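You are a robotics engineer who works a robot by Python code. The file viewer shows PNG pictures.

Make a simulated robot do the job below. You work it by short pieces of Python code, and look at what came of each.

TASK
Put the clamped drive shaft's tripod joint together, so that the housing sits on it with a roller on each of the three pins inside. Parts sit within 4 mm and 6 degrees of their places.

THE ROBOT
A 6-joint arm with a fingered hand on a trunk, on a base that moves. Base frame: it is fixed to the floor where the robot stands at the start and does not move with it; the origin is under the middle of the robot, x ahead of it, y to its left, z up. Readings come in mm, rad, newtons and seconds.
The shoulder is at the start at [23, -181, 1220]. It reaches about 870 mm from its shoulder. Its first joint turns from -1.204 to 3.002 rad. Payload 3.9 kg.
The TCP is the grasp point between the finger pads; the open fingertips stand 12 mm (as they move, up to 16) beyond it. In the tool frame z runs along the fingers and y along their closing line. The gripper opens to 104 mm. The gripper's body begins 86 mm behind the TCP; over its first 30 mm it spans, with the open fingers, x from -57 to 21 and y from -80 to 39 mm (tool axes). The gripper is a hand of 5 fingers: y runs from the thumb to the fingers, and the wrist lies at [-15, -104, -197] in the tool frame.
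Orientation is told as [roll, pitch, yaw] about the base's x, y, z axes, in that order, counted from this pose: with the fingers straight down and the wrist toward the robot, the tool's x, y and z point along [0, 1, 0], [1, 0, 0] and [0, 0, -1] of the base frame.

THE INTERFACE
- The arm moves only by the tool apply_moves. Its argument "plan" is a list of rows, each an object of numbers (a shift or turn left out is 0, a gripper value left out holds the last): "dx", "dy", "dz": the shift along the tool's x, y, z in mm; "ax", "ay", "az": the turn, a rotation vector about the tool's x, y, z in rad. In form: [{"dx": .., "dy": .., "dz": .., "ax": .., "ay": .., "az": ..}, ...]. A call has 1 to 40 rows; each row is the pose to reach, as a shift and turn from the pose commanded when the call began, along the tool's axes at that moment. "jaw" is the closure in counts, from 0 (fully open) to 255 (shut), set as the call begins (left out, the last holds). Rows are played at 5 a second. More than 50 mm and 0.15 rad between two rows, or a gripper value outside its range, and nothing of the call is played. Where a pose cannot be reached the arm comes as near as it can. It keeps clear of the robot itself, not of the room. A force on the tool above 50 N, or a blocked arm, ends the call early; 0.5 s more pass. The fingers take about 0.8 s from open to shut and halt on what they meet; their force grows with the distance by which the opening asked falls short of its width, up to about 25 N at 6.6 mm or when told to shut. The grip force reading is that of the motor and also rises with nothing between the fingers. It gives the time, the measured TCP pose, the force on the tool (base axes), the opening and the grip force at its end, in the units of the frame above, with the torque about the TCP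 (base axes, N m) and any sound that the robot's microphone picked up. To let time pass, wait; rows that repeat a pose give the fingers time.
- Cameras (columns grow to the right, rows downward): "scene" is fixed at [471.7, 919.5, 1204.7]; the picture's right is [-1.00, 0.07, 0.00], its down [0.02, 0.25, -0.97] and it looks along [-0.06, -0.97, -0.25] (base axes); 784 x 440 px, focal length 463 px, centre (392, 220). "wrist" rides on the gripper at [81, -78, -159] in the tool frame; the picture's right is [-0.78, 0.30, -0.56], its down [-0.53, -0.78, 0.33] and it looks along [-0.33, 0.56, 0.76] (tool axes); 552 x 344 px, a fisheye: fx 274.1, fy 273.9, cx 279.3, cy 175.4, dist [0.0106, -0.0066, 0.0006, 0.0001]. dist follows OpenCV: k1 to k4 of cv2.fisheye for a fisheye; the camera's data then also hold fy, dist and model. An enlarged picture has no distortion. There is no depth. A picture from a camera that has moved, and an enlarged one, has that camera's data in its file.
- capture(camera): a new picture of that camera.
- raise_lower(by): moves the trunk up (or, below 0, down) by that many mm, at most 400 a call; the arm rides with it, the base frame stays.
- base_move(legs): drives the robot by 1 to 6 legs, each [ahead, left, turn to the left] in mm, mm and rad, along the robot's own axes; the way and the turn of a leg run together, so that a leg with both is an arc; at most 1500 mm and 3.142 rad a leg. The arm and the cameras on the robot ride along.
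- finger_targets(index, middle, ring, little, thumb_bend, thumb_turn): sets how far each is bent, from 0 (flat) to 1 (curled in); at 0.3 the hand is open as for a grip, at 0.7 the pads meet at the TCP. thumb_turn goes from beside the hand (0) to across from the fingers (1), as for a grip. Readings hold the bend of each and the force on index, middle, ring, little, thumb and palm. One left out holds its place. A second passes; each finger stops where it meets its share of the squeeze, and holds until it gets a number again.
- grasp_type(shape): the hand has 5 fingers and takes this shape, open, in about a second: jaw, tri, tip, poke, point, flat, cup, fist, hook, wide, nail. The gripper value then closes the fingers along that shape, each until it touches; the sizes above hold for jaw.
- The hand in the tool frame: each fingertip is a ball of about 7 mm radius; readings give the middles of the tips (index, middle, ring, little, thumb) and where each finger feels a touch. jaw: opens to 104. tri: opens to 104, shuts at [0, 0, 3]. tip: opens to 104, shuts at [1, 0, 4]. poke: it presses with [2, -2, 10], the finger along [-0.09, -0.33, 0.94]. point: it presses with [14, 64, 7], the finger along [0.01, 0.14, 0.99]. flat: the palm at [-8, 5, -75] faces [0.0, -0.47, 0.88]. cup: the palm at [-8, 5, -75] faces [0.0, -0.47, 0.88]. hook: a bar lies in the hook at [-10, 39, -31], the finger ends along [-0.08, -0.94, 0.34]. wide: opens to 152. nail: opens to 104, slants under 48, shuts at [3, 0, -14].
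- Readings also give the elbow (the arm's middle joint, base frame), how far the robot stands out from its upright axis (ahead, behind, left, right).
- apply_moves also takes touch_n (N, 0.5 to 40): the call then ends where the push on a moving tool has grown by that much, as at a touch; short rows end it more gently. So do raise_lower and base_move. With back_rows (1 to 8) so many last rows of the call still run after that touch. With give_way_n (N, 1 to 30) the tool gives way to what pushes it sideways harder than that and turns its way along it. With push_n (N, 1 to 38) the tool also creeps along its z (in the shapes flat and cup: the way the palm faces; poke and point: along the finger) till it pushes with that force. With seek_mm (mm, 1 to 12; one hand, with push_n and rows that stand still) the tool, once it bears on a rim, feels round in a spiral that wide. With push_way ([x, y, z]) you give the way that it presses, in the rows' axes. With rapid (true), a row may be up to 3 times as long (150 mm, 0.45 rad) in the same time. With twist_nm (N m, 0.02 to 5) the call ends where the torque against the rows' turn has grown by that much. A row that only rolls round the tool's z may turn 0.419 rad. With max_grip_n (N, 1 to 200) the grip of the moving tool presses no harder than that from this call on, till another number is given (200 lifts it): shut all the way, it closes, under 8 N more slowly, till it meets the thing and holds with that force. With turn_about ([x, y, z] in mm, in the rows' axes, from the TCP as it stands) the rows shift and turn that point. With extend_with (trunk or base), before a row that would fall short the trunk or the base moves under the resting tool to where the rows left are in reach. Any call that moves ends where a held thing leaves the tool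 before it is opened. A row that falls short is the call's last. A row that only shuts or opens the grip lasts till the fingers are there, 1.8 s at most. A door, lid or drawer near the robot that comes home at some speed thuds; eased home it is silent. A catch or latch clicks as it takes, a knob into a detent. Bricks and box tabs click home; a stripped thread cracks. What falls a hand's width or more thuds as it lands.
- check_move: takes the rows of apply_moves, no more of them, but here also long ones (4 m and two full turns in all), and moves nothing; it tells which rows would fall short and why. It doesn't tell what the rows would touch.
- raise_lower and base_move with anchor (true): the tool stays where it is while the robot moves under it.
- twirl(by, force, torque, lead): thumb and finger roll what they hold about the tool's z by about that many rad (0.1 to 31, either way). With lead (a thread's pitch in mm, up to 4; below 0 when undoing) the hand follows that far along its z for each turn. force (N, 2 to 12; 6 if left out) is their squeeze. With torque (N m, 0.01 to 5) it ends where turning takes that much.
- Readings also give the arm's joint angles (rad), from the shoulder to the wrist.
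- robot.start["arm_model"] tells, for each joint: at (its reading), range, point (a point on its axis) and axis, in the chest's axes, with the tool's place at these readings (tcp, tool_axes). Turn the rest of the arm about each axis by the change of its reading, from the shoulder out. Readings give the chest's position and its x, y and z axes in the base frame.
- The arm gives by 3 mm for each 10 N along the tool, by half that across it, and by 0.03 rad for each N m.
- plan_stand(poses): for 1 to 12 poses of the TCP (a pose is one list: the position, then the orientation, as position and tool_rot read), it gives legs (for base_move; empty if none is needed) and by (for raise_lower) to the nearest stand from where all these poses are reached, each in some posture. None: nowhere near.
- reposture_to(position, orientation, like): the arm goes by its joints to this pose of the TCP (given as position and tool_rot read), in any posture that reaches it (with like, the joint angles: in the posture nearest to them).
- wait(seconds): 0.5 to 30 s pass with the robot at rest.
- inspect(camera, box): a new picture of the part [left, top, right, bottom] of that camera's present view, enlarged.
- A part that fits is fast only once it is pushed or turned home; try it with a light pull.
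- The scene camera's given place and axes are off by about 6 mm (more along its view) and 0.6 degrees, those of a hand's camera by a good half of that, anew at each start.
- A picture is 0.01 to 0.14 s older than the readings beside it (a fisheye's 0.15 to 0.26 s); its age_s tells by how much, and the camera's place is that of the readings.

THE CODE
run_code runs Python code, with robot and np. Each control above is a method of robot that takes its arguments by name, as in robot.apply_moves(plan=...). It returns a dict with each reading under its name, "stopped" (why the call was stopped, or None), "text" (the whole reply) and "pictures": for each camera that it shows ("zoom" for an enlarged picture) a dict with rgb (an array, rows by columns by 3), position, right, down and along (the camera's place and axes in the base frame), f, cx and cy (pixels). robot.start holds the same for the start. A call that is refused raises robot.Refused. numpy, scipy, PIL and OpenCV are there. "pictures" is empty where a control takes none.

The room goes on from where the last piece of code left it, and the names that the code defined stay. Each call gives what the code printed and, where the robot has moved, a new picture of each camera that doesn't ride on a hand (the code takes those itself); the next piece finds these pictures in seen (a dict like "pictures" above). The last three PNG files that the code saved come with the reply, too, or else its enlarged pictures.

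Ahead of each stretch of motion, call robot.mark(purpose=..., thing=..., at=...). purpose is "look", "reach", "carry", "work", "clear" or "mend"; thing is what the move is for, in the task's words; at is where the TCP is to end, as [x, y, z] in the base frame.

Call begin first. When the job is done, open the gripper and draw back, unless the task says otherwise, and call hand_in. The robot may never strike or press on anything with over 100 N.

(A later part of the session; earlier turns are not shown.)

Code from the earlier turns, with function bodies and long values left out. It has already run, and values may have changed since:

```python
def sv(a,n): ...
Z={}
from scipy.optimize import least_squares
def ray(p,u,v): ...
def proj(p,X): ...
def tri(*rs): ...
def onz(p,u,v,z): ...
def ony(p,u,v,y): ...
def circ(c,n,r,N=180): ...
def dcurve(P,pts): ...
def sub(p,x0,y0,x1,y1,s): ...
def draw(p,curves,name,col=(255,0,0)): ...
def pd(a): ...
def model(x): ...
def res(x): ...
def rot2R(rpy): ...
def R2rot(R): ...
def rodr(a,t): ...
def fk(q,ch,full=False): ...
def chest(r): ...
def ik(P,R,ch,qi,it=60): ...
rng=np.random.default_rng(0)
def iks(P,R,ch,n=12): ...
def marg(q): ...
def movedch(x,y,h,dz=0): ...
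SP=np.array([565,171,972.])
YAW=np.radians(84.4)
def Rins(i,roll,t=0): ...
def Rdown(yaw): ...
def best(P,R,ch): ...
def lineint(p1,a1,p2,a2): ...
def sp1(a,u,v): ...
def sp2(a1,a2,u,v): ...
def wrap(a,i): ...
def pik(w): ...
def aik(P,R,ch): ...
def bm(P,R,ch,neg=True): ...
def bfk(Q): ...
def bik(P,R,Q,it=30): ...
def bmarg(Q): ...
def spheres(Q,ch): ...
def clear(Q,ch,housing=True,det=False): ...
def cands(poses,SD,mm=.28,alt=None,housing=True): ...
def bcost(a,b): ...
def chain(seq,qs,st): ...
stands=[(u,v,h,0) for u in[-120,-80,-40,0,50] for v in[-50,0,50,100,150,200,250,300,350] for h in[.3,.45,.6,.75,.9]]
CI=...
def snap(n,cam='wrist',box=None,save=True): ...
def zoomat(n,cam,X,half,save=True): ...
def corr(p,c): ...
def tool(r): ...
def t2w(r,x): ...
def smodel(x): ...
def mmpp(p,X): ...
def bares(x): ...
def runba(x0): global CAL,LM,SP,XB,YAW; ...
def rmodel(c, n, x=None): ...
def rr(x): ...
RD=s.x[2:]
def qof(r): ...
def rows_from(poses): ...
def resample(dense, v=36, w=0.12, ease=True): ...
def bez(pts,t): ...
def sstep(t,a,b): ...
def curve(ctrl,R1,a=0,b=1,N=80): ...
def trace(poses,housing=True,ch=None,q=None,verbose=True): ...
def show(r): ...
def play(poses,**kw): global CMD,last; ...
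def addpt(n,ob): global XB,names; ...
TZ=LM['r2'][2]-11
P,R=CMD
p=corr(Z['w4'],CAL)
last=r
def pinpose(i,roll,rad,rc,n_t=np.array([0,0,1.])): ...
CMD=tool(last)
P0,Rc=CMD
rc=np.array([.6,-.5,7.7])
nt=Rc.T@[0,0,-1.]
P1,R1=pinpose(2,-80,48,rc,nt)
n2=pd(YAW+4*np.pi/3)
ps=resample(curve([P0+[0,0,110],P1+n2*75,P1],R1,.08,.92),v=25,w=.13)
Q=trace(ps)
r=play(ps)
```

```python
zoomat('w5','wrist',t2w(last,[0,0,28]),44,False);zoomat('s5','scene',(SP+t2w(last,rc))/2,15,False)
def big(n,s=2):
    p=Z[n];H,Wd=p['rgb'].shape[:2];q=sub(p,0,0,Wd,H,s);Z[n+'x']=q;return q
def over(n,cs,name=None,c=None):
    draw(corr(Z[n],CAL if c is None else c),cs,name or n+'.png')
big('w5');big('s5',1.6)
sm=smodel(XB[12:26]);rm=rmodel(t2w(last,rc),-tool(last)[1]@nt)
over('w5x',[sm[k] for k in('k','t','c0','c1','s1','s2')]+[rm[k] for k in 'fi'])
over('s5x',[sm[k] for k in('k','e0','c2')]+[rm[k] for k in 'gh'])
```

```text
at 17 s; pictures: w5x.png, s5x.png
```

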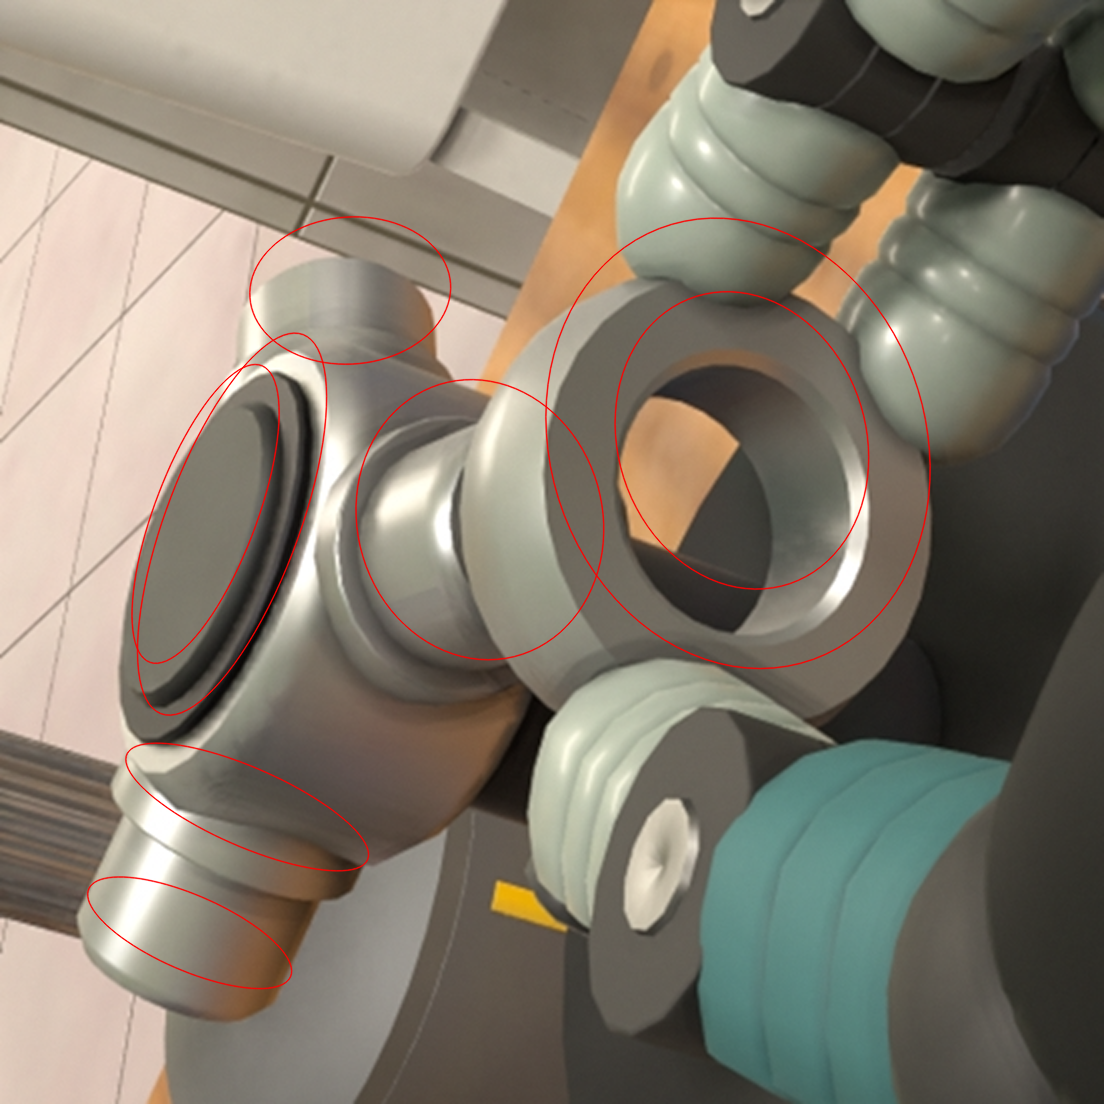

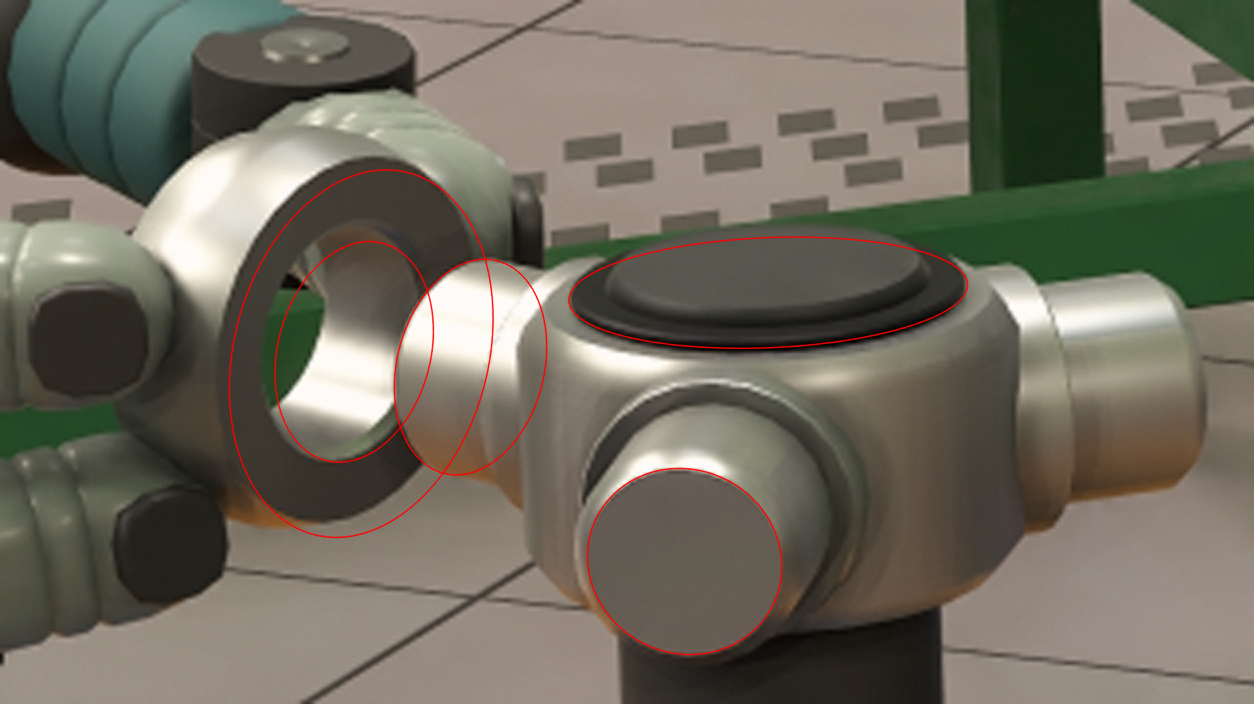

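```python
def rmodel(c,n,x=None):
    T,rf,rm,rb,rc=RD if x is None else x; n=np.array(n,float);n=n/np.linalg.norm(n);c=np.array(c,float)
    return {'f':circ(c+n*T/2,n,rf,90),'g':circ(c-n*T/2,n,rf,90),'m':circ(c,n,rm,90),'i':circ(c+n*T/2,n,rc,90),'q':circ(c-n*T/2,n,rc,90),'j':circ(c+n*(T/2-(rc-rb)),n,rb,90),'h':circ(c-n*(T/2-(rc-rb)),n,rb,90)}
def pinframe(i):
    n=pd(YAW+i*2*np.pi/3); return np.c_[np.cross([0,0,1.],n),[0,0,1.],n]
def relfit(i,wn,spo,ro,guess,sn=None,rso=(),name='fit.png',tp=None):
    F=pinframe(i);sm=smodel(XB[12:26]);pw0=corr(Z[wn],CAL);psn=corr(Z[sn],CAL) if sn else None
    def get(x):
        pw=corr(pw0,np.r_[np.zeros(6),x[:6]]); c=SP+F@x[6:9]; n=F@np.r_[x[9:11],1]; return pw,c,n,rmodel(c,n)
    g=F.T@(guess-SP)
    def rs(x):
        pw,c,n,rm=get(x);k=mmpp(pw,c)/.15
        o=[x[:6]/[2,2,2,5,5,6]]+[dcurve(proj(pw,sm[a]),v)*k for a,v in spo.items()]+[dcurve(proj(pw,rm[a]),v)*k for a,v in ro.items()]
        if sn: o+=[dcurve(proj(psn,rm[a]),v)*mmpp(psn,c)/.15 for a,v in rso.items()]
        return np.concatenate(o)
    best=None
    for t in range(6):
        x0=np.r_[rng.normal(size=3)*(t>0)*1.5,0,0,0,g+rng.normal(size=3)*(t>0)*1.5,0,0]
        s=least_squares(rs,x0,loss='soft_l1',x_scale=[1]*9+[.02]*2)
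        if best is None or s.cost<best.cost:best=s
    s=best;sd=np.sqrt(np.diag(np.linalg.inv(s.jac.T@s.jac)));pw,c,n,rm=get(s.x)
    print('cam',s.x[:6],'roller lat,up,rad',s.x[6:9],'+-',sd[6:9],'tilt deg',np.degrees(s.x[9:]),'+-',np.degrees(sd[9:]));print(s.fun.round(1))
    P,R=tool(Z[wn]['state']);n=n/np.linalg.norm(n);print('in tool',R.T@(c-P),R.T@-n)
    draw(pw,[sm[a] for a in spo]+[rm[a] for a in ro],name)
    if sn: draw(psn,[rm[a] for a in rso],'s'+name)
    return c,n
c,n=relfit(2,'w5x',{'k':[(270,372),(121,690),(140,733)],'t':[(245,402),(268,440),(150,690),(230,590)],'s2':[(337,570),(440,695),(375,650)],'b2':[(358,540),(440,662)],'c1':[(78,915)],'c0':[(340,259),(425,300)],'s1':[(112,790),(330,899),(220,865)]},
 {'f':[(545,490),(575,360),(610,655),(900,650),(820,310)],'i':[(725,349),(868,520),(760,645),(820,620)],'j':[(725,365),(850,510),(750,633)],'h':[(660,396),(738,442),(772,540),(760,600)]},t2w(last,rc),
 's5x',{'g':[(218,370),(375,157),(315,521),(260,240),(470,240),(240,470)],'q':[(262,365),(358,218),(330,465)],'j':[(325,300),(300,380)]})
```

```text
cam [ 0.72 -0.5  -4.62 11.65  4.62 -0.02] roller lat,up,rad [-2.87 -1.02 49.14] +- [0.24 0.13 0.25] tilt deg [0.18 1.52] +- [0.37 0.49]
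[ 0.4 -0.3 -2.3  2.3  0.9 -0.  -0.3  1.2 -2.1 -0.4  1.8 -1.3  0.7  1.8  3.3  1.7  0.9 -0.3  0.3  1.6  0.8 -0.   0.1  3.3 -0.2 -0.6  1.   1.5 -0.2
 -0.1 -0.2 -0.3 -1.3 -0.  -0.1 -0.5  1.7  1.3  0.3  0.4  0.2 -0.6  0.8  1.4 -0.2  0.7 -0.3 -1.4 -1.9  0.2 -0.4]
in tool [ 0.17 -2.71  4.18] [-0.03 -0.    1.  ]
at 17 s; pictures: fit.png, sfit.png
```

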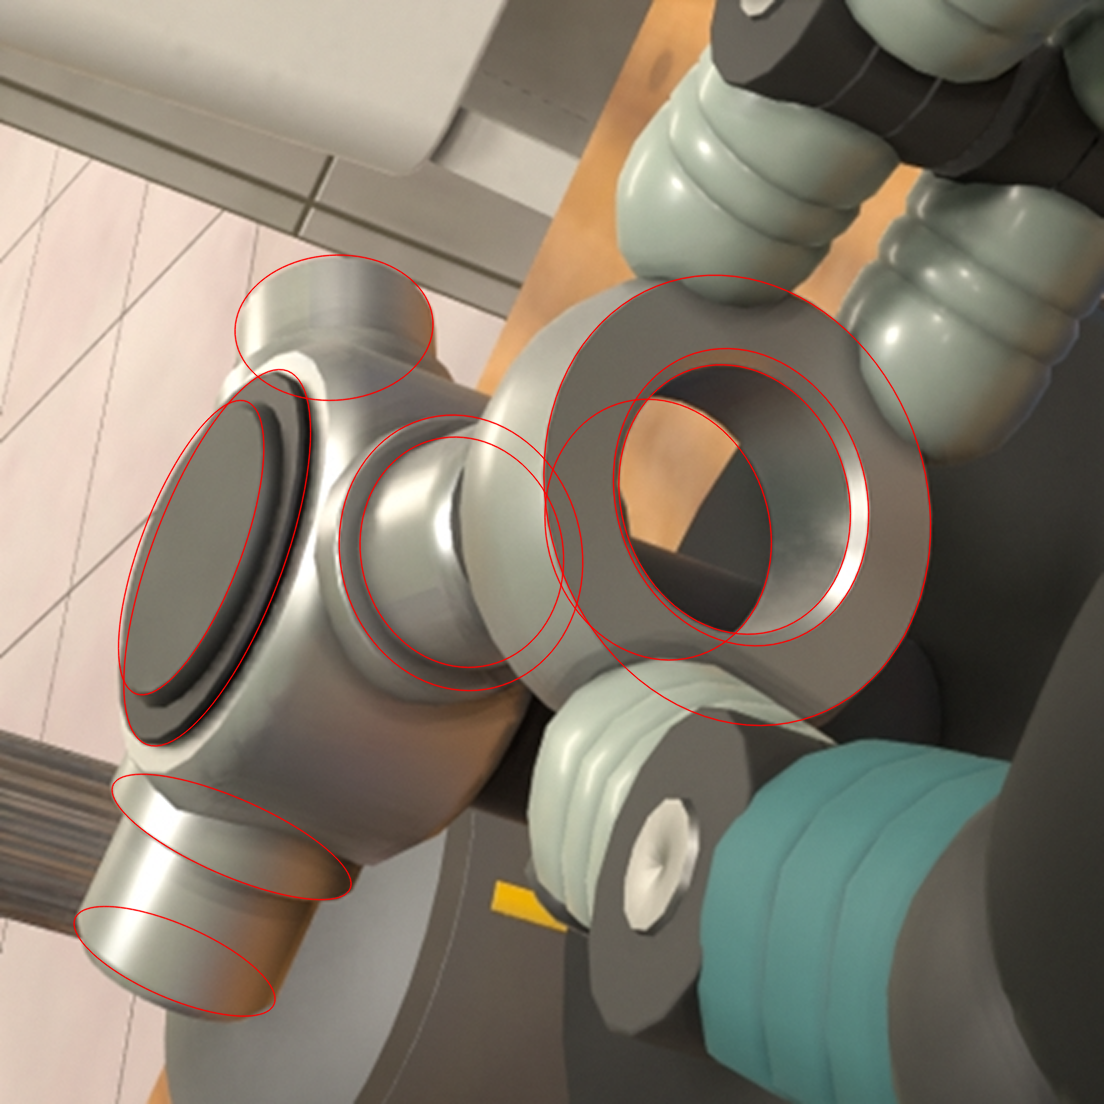

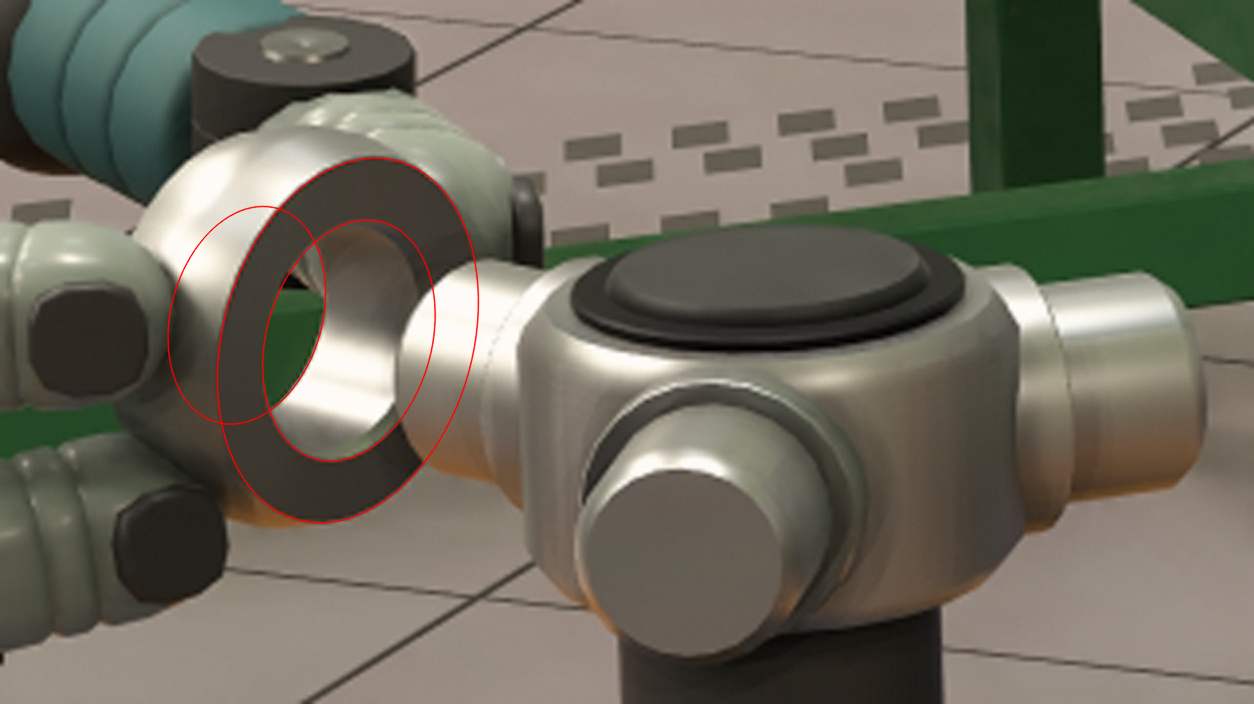

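```python
def aim(i,c,n,rad,lat=0,up=0):
    P,R=tool(last);F=pinframe(i);a=np.cross(n,F[:,2]);s_=np.linalg.norm(a);D=rodr(a/s_,np.arcsin(s_))
    return SP+F@[lat,up,rad]+D@(P-c),D@R
CMD=tool(last);rcT=CMD[1].T@(c-CMD[0]);ntT=CMD[1].T@n
P1,R1=aim(2,c,n,38);Pm,_=aim(2,c,n,43)
r=play([(Pm,R1),(P1,R1),(P1,R1)]);print(P1,R2rot(R1))
def now(i):
    P,R=tool(last);F=pinframe(i);c=P+R@rcT;n=R@ntT;print('est lat,up,rad',F.T@(c-SP),'tilt',np.degrees(F.T@n)[:2]);return c,n
c,n=now(2)
zoomat('w6','wrist',t2w(last,[0,0,22]),44,False);zoomat('s6','scene',(SP+c)/2,15,False)
big('w6');big('s6',1.6);rm=rmodel(c,n)
over('w6x',[sm[k] for k in('k','t','c0','c1','s1','s2')]+[rm[k] for k in 'fi'])
over('s6x',[sm[k] for k in('k','e0','c2')]+[rm[k] for k in 'gq'])
```

```text
{'clock': 18.2, 'position': [594.1, 146.9, 974.2], 'tool_rot': [1.602, 0.173, 0.948], 'contact_force': [-0.2, 0.4, -0.3], 'wrist_torque': [-0.01, 0.01, -0.05], 'gripper_width': 19.0, 'finger_force': 15.4, 'finger forces': [8.5, 5.5, 0.0, 0.1, 13.7, 0.0], 'stopped': None}
[[10.3, 16.0, 3.6], [-8.7, 15.0, 3.2]] [-1.0, -19.9, 3.4] [0.543, 0.543, 0.0, 1.285, 1.936, -1.424, 0.415]
[]
[594.33 146.65 973.11] [1.6  0.18 0.94]
est lat,up,rad [ 0.05  1.08 37.67] tilt [ 0.18 -0.06]
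at 18 s; pictures: scene, w6x.png, s6x.png
```

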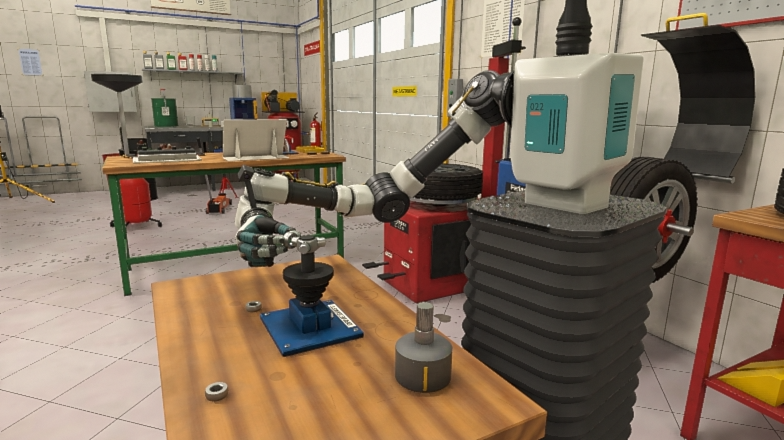

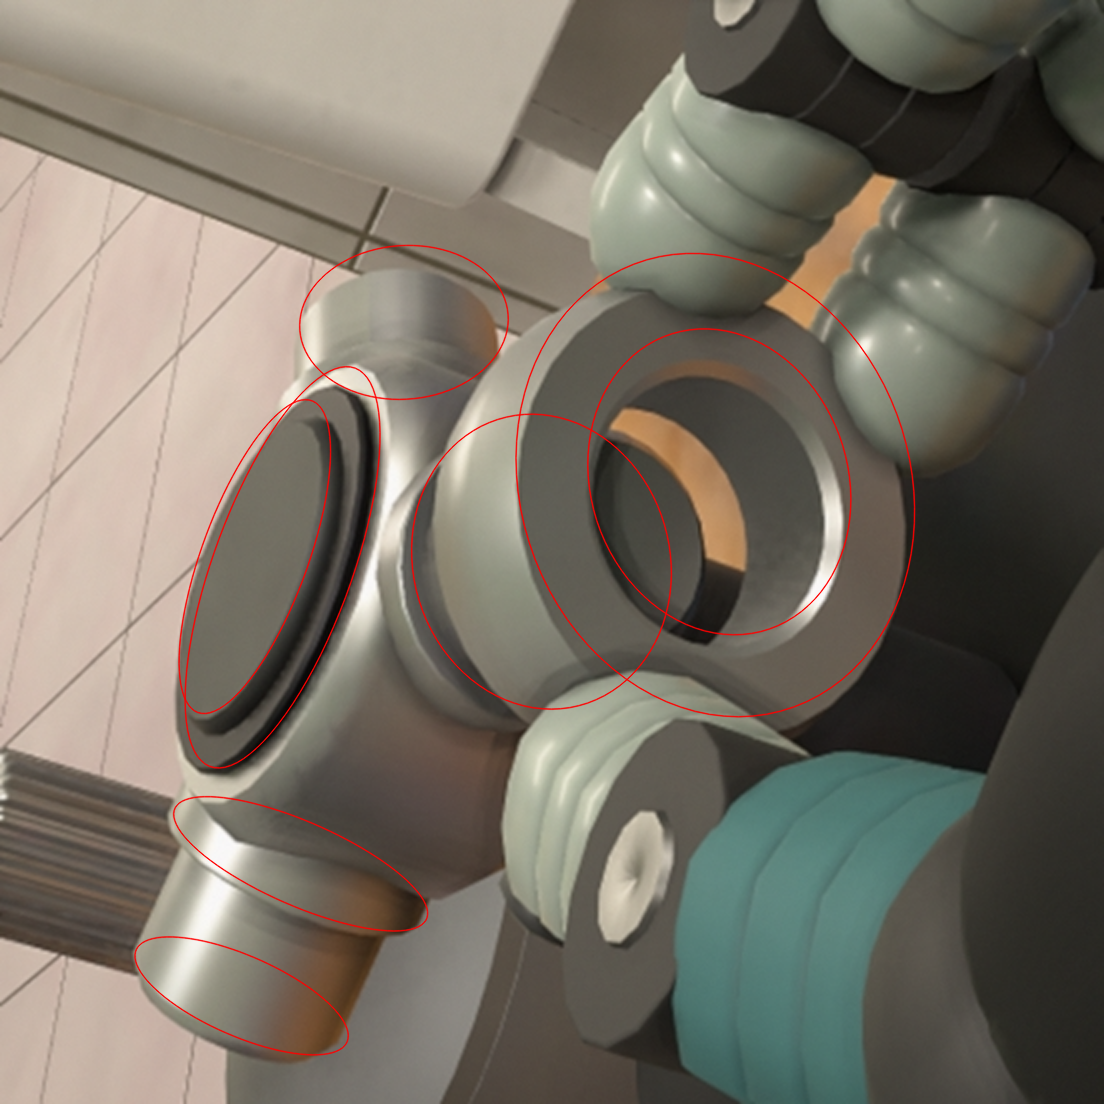

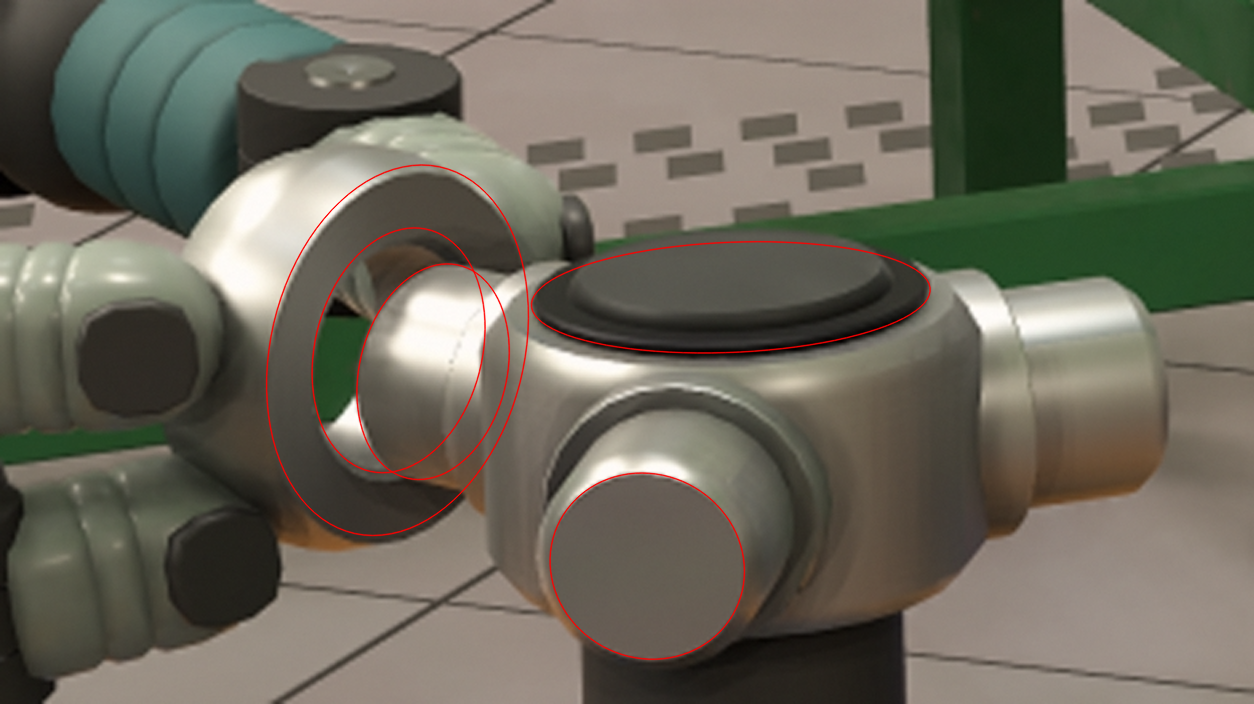

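```python
CMD=tool(last);P,R=CMD;F=pinframe(2)
robot.mark(purpose='work',thing='first roller',at=list(P-F[:,2]*13.2))
ps=[(P-F[:,2]*d-[0,0,.5],R) for d in [1.5,3,4.5,6.5,8.5,10.5,12.5,14,15.5]]
r=play(ps,touch_n=7);c,n=now(2);print('F along',F.T@r['contact_force'])
zoomat('w7','wrist',t2w(last,[0,0,15]),44);zoomat('s7','scene',(SP+c)/2,15);None
```

```text
{'clock': 20.4, 'position': [583.4, 154.8, 973.4], 'tool_rot': [1.6, 0.172, 0.948], 'contact_force': [2.1, -0.4, -0.7], 'wrist_torque': [0.0, -0.05, -0.01], 'gripper_width': 18.6, 'finger_force': 16.0, 'finger forces': [10.1, 6.2, 0.1, 0.0, 14.7, 0.0], 'stopped': None}
[[9.3, 16.1, 4.1], [-8.7, 15.0, 3.2]] [0.6, -19.8, 3.3] [0.513, 0.529, 0.0, 1.342, 1.92, -1.395, 0.44]
[]
est lat,up,rad [ 0.18  0.27 24.37] tilt [0.2  0.05]
F along [ 0.91 -0.7   1.94]
at 20 s; pictures: scene, w7.png, s7.png
```

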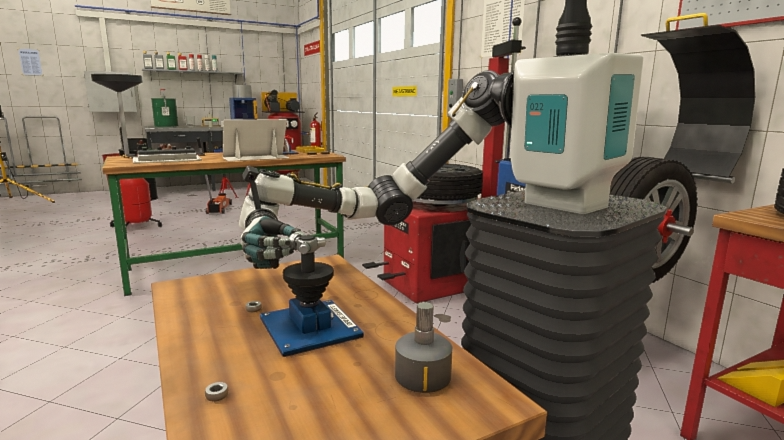

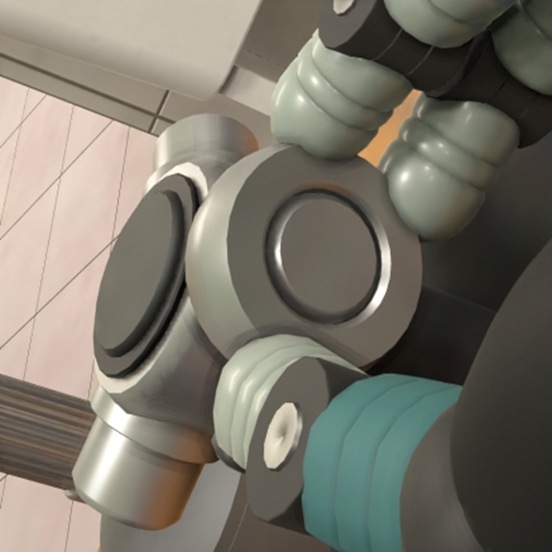

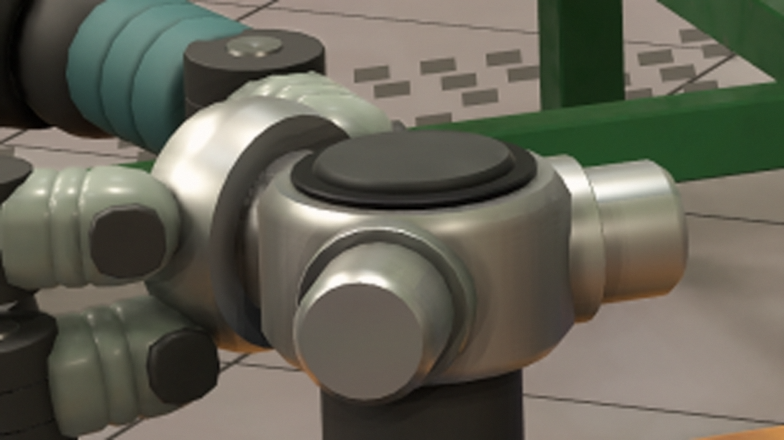

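```python
P,R=CMD
r=play([(P-F[:,2]*d,R) for d in [1,2]],touch_n=4);c,n=now(2);print('F along',F.T@r['contact_force'])
zoomat('w7','wrist',t2w(last,[0,0,15]),44);None
```

```text
{'clock': 21.1, 'position': [583.0, 154.9, 972.9], 'tool_rot': [1.6, 0.174, 0.948], 'contact_force': [4.8, -4.3, 1.9], 'wrist_torque': [0.0, 0.03, 0.02], 'gripper_width': 18.7, 'finger_force': 16.0, 'finger forces': [10.6, 6.4, 0.1, 0.1, 16.2, 0.0], 'stopped': None}
[[9.3, 16.1, 4.1], [-8.7, 15.0, 3.2]] [0.6, -19.8, 3.3] [0.51, 0.529, 0.0, 1.347, 1.92, -1.391, 0.443]
[]
est lat,up,rad [ 0.02 -0.23 23.99] tilt [0.2  0.05]
F along [-0.67  1.9   6.41]
at 21 s; pictures: scene, w7.png
```

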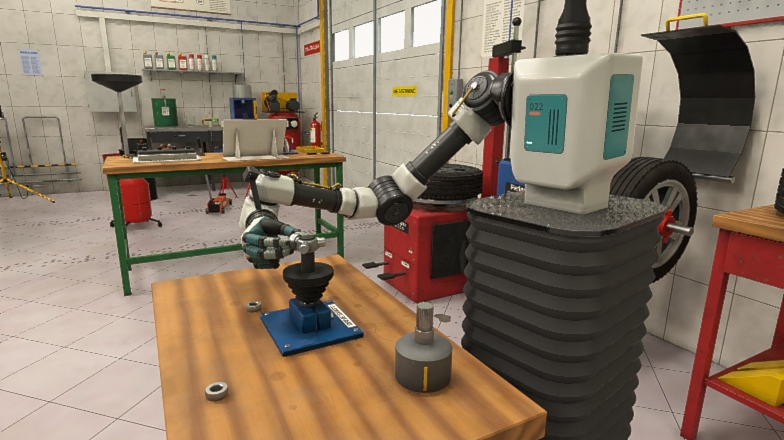

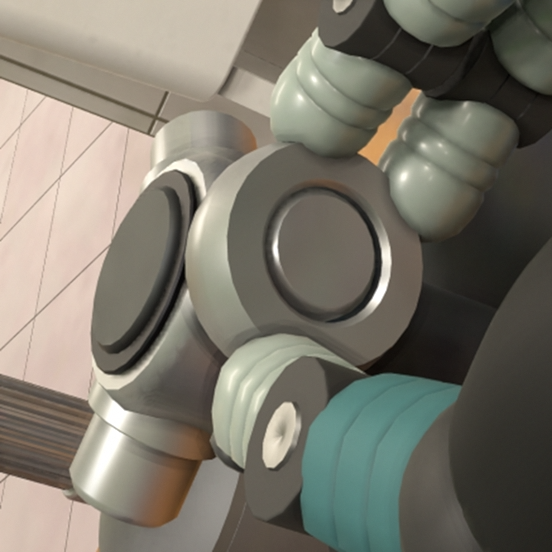

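```python
CMD=tool(last);P,R=CMD
G=np.r_[LM['r2'][:2],TZ+26];Rg=Rdown(np.radians(65))
dense=curve([P+F[:,2]*70,np.r_[G[:2],985],np.r_[G[:2],930],G],Rg,.15,.85)
ps=[(P+F[:,2]*1,R)]*3+resample(dense,v=25,w=.13);Q=trace(ps)
for (a,A),cl in zip(ps,clear(Q,chest(last))):print(a,F.T@(a-SP),round(cl))
print(robot.check_move(plan=rows_from(ps))['text'])
c1=CI[1];c1=c1[[abs(stands[int(k)][2]-.6)<.01 for k in c1[:,0]]]
for x in c1[np.argsort(-c1[:,2])[:30]]: print(stands[int(x[0])],x[1:])
```

```text
n 22 err 0.0001 margin 0.35 clear 1.0 at 21 maxstep 0.12 qend [ 0.5   0.34  1.57  0.64 -1.45 -0.45]
[583.81 154.31 972.9 ] [ 2.66 -0.98 29.16] 16
[583.81 154.31 972.9 ] [ 2.66 -0.98 29.16] 16
[583.81 154.31 972.9 ] [ 2.66 -0.98 29.16] 16
[591.71 148.57 972.99] [ 2.63 -0.88 38.92] 25
[610.95 134.37 973.48] [ 2.39 -0.4  62.83] 49
[628.81 120.9  973.1 ] [ 1.95 -0.78 85.2 ] 63
[637.96 113.9  971.78] [ 1.64 -2.1  96.71] 68
[644.07 109.18 970.  ] [  1.4   -3.88 104.43] 71
[648.86 105.46 967.83] [  1.19  -6.05 110.49] 72
[652.82 102.36 965.24] [  1.    -8.64 115.52] 71
[656.21  99.7  962.21] [  0.82 -11.67 119.83] 70
[659.18  97.36 958.68] [  0.66 -15.2  123.6 ] 67
[661.8   95.27 954.57] [  0.52 -19.31 126.95] 62
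[664.14  93.41 949.76] [  0.38 -24.12 129.93] 57
[666.24  91.73 944.01] [  0.25 -29.86 132.62] 50
[668.13  90.21 936.97] [  0.12 -36.91 135.05] 41
[669.86  88.82 927.78] [  0.   -46.09 137.26] 31
[671.48  87.5  913.69] [ -0.11 -60.19 139.35] 18
[672.71  86.5  890.21] [ -0.21 -83.67 140.93] 8
[673.05  86.21 866.29] [  -0.23 -107.59  141.38] 4
[673.08  86.19 851.94] [  -0.24 -121.94  141.42] 2
[673.08  86.19 845.96] [  -0.24 -127.92  141.42] 1
every row is in reach
fingertips at the last pose, as now bent (base frame): [[669.0, 106.0, 841.0], [684.0, 98.0, 842.0], [691.0, 74.0, 910.0], [702.0, 68.0, 916.0], [661.0, 70.0, 842.0]]
(-120, 150, 0.6, 0) [75.    0.6   0.26  0.6   1.76  1.24 -0.62 -2.35]
(-120, 200, 0.6, 0) [60.    0.58  0.26  0.71  1.74  1.17 -0.7  -2.43]
(-120, 150, 0.6, 0) [60.    0.56  0.29  0.55  1.8   0.96 -0.79 -2.36]
(-120, 100, 0.6, 0) [75.    0.56  0.29  0.43  1.8   1.02 -0.7  -2.28]
(-120, 150, 0.6, 0) [45.    0.54  0.33  0.47  1.82  0.73 -0.96 -2.45]
(-120, 200, 0.6, 0) [45.    0.54  0.29  0.64  1.78  0.9  -0.87 -2.46]
(-120, 100, 0.6, 0) [90.    0.53  0.27  0.48  1.76  1.32 -0.53 -2.31]
(-80, 200, 0.6, 0) [60.    0.49  0.08  0.83  1.9   1.14 -0.58 -2.29]
(-80, 250, 0.6, 0) [30.    0.49  0.1   0.85  1.9   0.81 -0.82 -2.43]
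(-120, 250, 0.6, 0) [45.    0.47  0.26  0.8   1.71  1.1  -0.78 -2.54]
(-80, 150, 0.6, 0) [75.    0.47  0.11  0.68  1.91  1.19 -0.53 -2.22]
(-80, 100, 0.6, 0) [90.    0.46  0.13  0.52  1.91  1.25 -0.47 -2.2 ]
(50, 200, 0.6, 0) [120.     0.46  -0.44   1.17   1.7   -2.4   -0.79   2.36]
(-80, 200, 0.6, 0) [45.    0.45  0.13  0.75  1.93  0.88 -0.78 -2.32]
(-120, 250, 0.6, 0) [60.    0.43  0.24  0.86  1.65  1.43 -0.65 -2.57]
(50, 200, 0.6, 0) [135.     0.43  -0.38   1.03   1.66  -2.43  -0.85   2.54]
(-80, 250, 0.6, 0) [15.    0.43  0.16  0.72  1.92  0.57 -1.01 -2.57]
(-80, 150, 0.6, 0) [60.    0.43  0.14  0.62  1.95  0.92 -0.72 -2.24]
(-120, 200, 0.6, 0) [30.    0.43  0.33  0.55  1.8   0.65 -1.02 -2.57]
(-80, 100, 0.6, 0) [75.    0.43  0.16  0.47  1.95  0.97 -0.65 -2.18]
(-80, 200, 0.6, 0) [30.    0.42  0.18  0.64  1.95  0.65 -0.98 -2.45]
(50, 150, 0.6, 0) [105.     0.42  -0.4    1.17   1.85  -2.45  -0.51   2.14]
(-120, 250, 0.6, 0) [30.    0.41  0.29  0.71  1.74  0.82 -0.92 -2.59]
(-120, 200, 0.6, 0) [75.    0.4   0.24  0.77  1.69  1.52 -0.57 -2.49]
(-80, 150, 0.6, 0) [45.    0.4   0.19  0.53  1.97  0.71 -0.93 -2.34]
(-80, 100, 0.6, 0) [60.    0.4   0.2   0.41  1.98  0.75 -0.86 -2.26]
(50, 250, 0.6, 0) [135.     0.39  -0.43   1.14   1.54  -2.37  -0.99   2.61]
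(-80, 150, 0.6, 0) [30.    0.39  0.24  0.42  1.98  0.49 -1.11 -2.51]
(-80, 200, 0.6, 0) [15.    0.37  0.23  0.51  1.95  0.41 -1.15 -2.63]
(-80, 250, 0.6, 0) [45.    0.37  0.06  0.95  1.87  1.08 -0.62 -2.37]
at 21 s; pictures: scene
```

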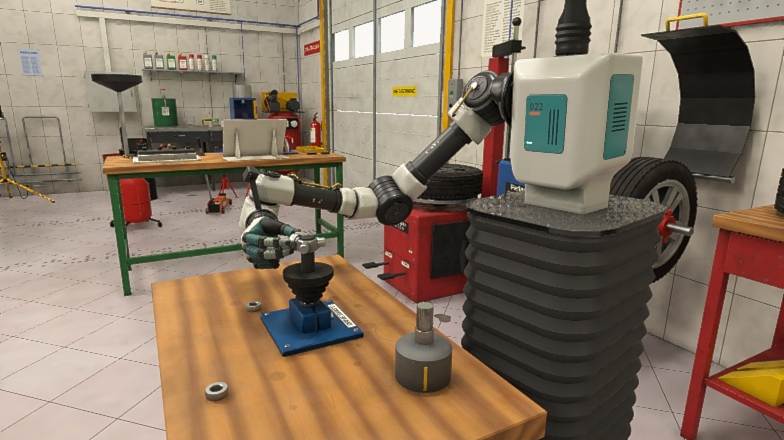

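```python
ch=chest(last)
for yw in [45,55,65,75,85,95]:
    q,e=ik(np.r_[LM['r2'][:2],832],Rdown(np.radians(yw)),ch,Q[-1]);D=clear(q[None],ch,det=True)[0];a,b=np.unravel_index(D.argmin(),D.shape);print(yw,q,round(e,4),D.min().round(),a,b,D.min(0).round())
print(last['elbow'])
```

```text
45 [ 0.43  0.25  1.62  0.34 -1.36 -0.13] 0.0 -23.0 13 5 [ 44.  41.  18. 248. 259. -23.]
55 [ 0.45  0.3   1.59  0.49 -1.38 -0.3 ] 0.0 -11.0 13 5 [ 44.  53.  38. 263. 276. -11.]
65 [ 0.49  0.34  1.55  0.63 -1.41 -0.47] 0.0 -1.0 13 5 [ 44.  67.  57. 281. 294.  -1.]
75 [ 0.53  0.36  1.48  0.75 -1.46 -0.65] 0.0 7.0 13 5 [ 44.  66.  75. 299. 313.   7.]
85 [ 0.59  0.37  1.4   0.84 -1.53 -0.83] 0.0 13.0 13 5 [ 44.  63.  75. 300. 327.  13.]
95 [ 0.66  0.37  1.3   0.9  -1.6  -1.02] 0.0 19.0 13 5 [ 44.  60.  72. 297. 324.  19.]
[395.7, -179.1, 978.2]
at 21 s; pictures: none, as the robot has not moved
```

```python
Rg=Rdown(np.radians(80))
dense=curve([P+F[:,2]*70,np.r_[G[:2],985],np.r_[G[:2],930],G],Rg,.15,.85)
robot.mark(purpose='clear',thing='first roller',at=list(P+F[:,2]*1))
r=play([(P+F[:,2]*1,R)]*2,jaw=130)
zoomat('w8','wrist',t2w(last,[0,0,10]),60)
ps=resample(dense,v=27,w=.13);Q=trace(ps)
print(robot.check_move(plan=rows_from(ps))['text'][:60])
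assert last['gripper_width']>40
robot.mark(purpose='reach',thing='second roller',at=[G[0],G[1],832.5])
r=play(ps)
zoomat('w9','wrist',t2w(last,[0,0,15]),62,False);over('w9',rmodel(LM['r2']-[0,0,5.5],[0,0,1]).values())
zoomat('s9','scene',SP,17);None
```

```text
{'clock': 24.0, 'position': [581.5, 155.5, 971.8], 'tool_rot': [1.601, 0.172, 0.95], 'contact_force': [0.5, -0.3, -0.5], 'wrist_torque': [0.02, -0.05, -0.03], 'gripper_width': 51.6, 'finger_force': 0.1, 'finger forces': [0.0, 0.1, 0.0, 0.0, 0.0, 0.0], 'stopped': None}
[[9.4, 31.9, 4.0], [-8.7, 32.8, 3.9]] [-0.1, -34.2, 3.3] [0.506, 0.529, 0.0, 1.351, 1.922, -1.389, 0.442]
[]
n 19 err 0.0 margin 0.27 clear 13.0 at 18 maxstep 0.13 qend [ 0.57  0.38  1.47  0.81 -1.52 -0.72]
every row is in reach
fingertips at the last pose, as now be
{'clock': 28.2, 'position': [669.8, 88.8, 844.9], 'tool_rot': [0.008, -0.001, 1.401], 'contact_force': [-0.3, -0.6, 0.3], 'wrist_torque': [0.0, 0.03, 0.0], 'gripper_width': 51.6, 'finger_force': 0.0, 'finger forces': [0.0, 0.0, 0.1, 0.0, 0.0, 0.1], 'stopped': None}
[[9.4, 31.9, 4.0], [-8.7, 32.8, 3.9]] [-0.1, -34.2, 3.3] [0.555, 0.375, 0.0, 1.496, 0.81, -1.531, -0.705]
[]
at 28 s; pictures: scene, w8.png, w9.png, s9.png
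```

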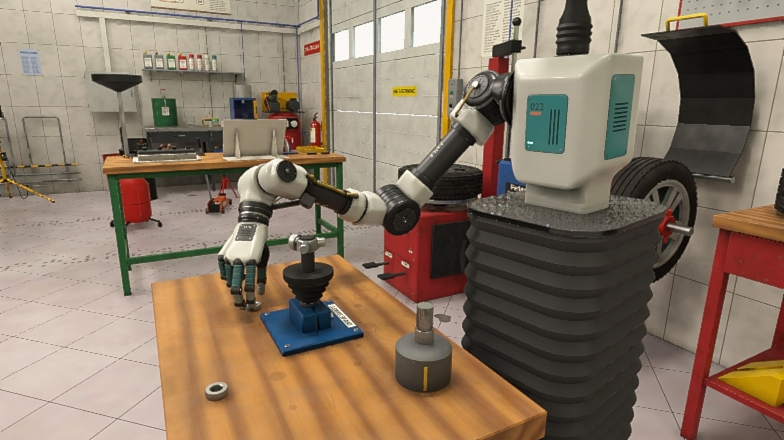

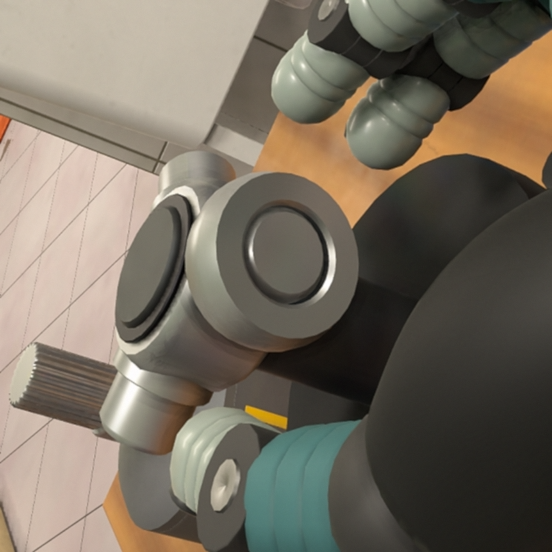

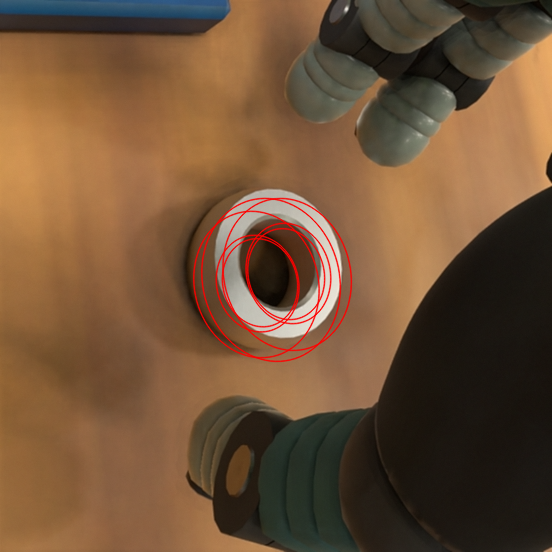

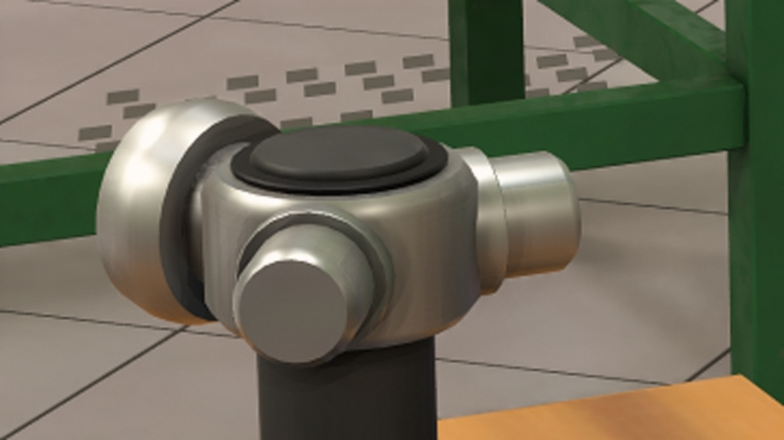

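```python
print(onz(corr(Z['w9'],CAL),278,263,831),LM['r2'],Z['w9']['position'])
zoomat('w9b','wrist',t2w(last,[0,0,15]),45,False);big('w9b');over('w9bx',[rmodel(LM['r2']-[0,0,5.5],[0,0,1])[k] for k in 'fi']);print(Z['w9b']['position'],Z['w9b']['age_s'])
zoomat('s9b','scene',LM['r2'],15,False);over('s9b',[rmodel(LM['r2']-[0,0,5.5],[0,0,1])[k] for k in 'fi'])
```

```text
[670.35  87.13 831.  ] [673.08  86.19 830.96] [ 575.9   23.9 1003.1]
[ 575.9   23.9 1003.1] 0.193
at 28 s; pictures: w9bx.png, s9b.png
```

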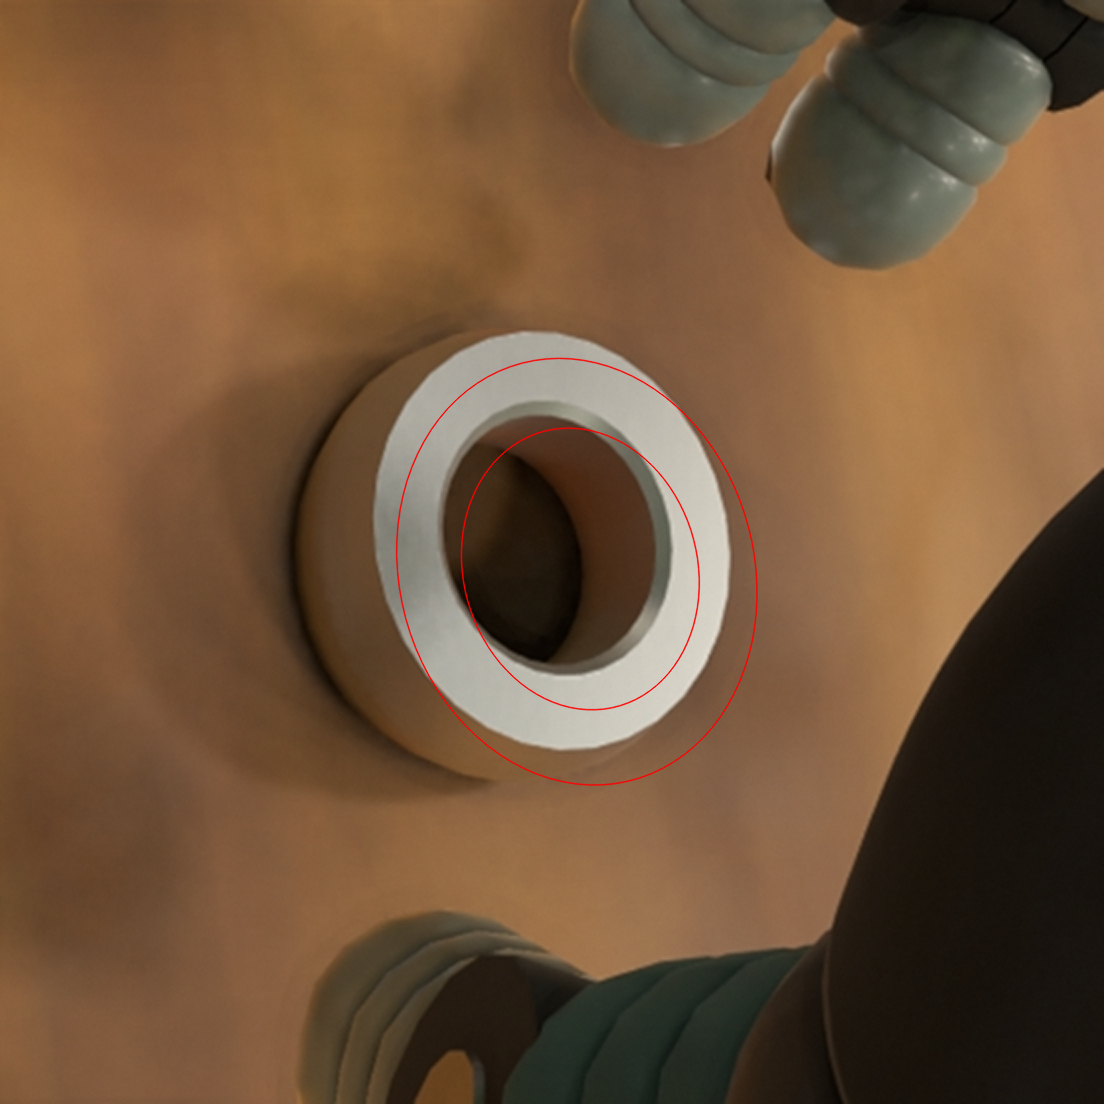

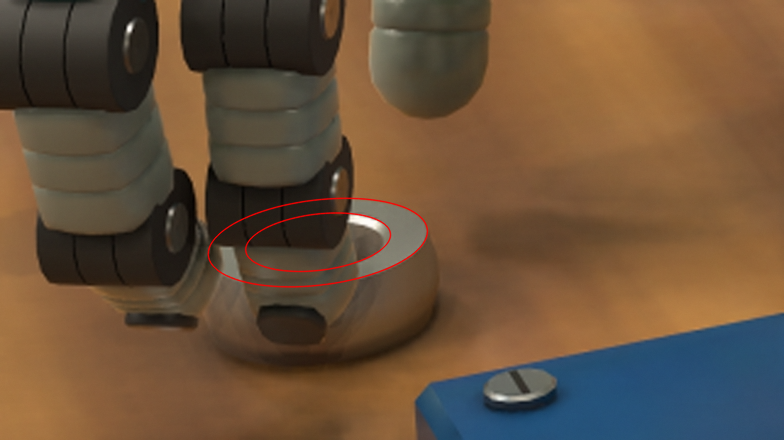

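```python
def pick(X,Rg):
    global CMD,last
    CMD=tool(last);z0=CMD[0][2]
    zs=[z for z in [841,837] if z<z0-2]+[834.5,832.5,831,829.8]
    r=play([(np.r_[X[:2],z],Rg) for z in zs],touch_n=2.5)
    P,R=tool(last);d=np.r_[X[:2],P[2]+.7]
    if not r['stopped'] and P[2]>833: print('no touch');return
    CMD=(P,R);r=play([(d,R)]*7,jaw=255,max_grip_n=16)
pick(LM['r2'],Rg)
zoomat('w10','wrist',t2w(last,[0,0,8]),50);None
```

```text
{'clock': 30.2, 'position': [672.6, 85.9, 832.1], 'tool_rot': [-0.001, 0.005, 1.39], 'contact_force': [-0.3, -0.6, -0.6], 'wrist_torque': [0.0, -0.02, 0.0], 'gripper_width': 51.5, 'finger_force': 0.1, 'finger forces': [0.3, 0.0, 0.1, 0.0, 0.1, 0.0], 'stopped': "stopped in row 6: the force on the tool changed by as much as was asked; the commanded pose now lies on the row's line, as far along as the tool got"}
[[8.8, 33.1, 4.3], [-8.7, 32.8, 3.9]] [-0.1, -34.2, 3.3] [0.548, 0.372, 0.0, 1.466, 0.794, -1.501, -0.726]
[]
{'clock': 32.7, 'position': [672.4, 84.6, 833.2], 'tool_rot': [-0.001, 0.005, 1.39], 'contact_force': [0.6, -1.4, 2.0], 'wrist_torque': [-0.04, 0.0, 0.01], 'gripper_width': 19.9, 'finger_force': 13.4, 'finger forces': [6.3, 4.5, 0.0, 0.0, 11.4, 0.1], 'stopped': None}
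[[8.7, 16.9, 3.8], [-8.8, 15.9, 4.8]] [0.8, -19.2, 3.2] [0.55, 0.372, 0.0, 1.466, 0.794, -1.503, -0.726]
[]
at 33 s; pictures: scene, w10.png
```

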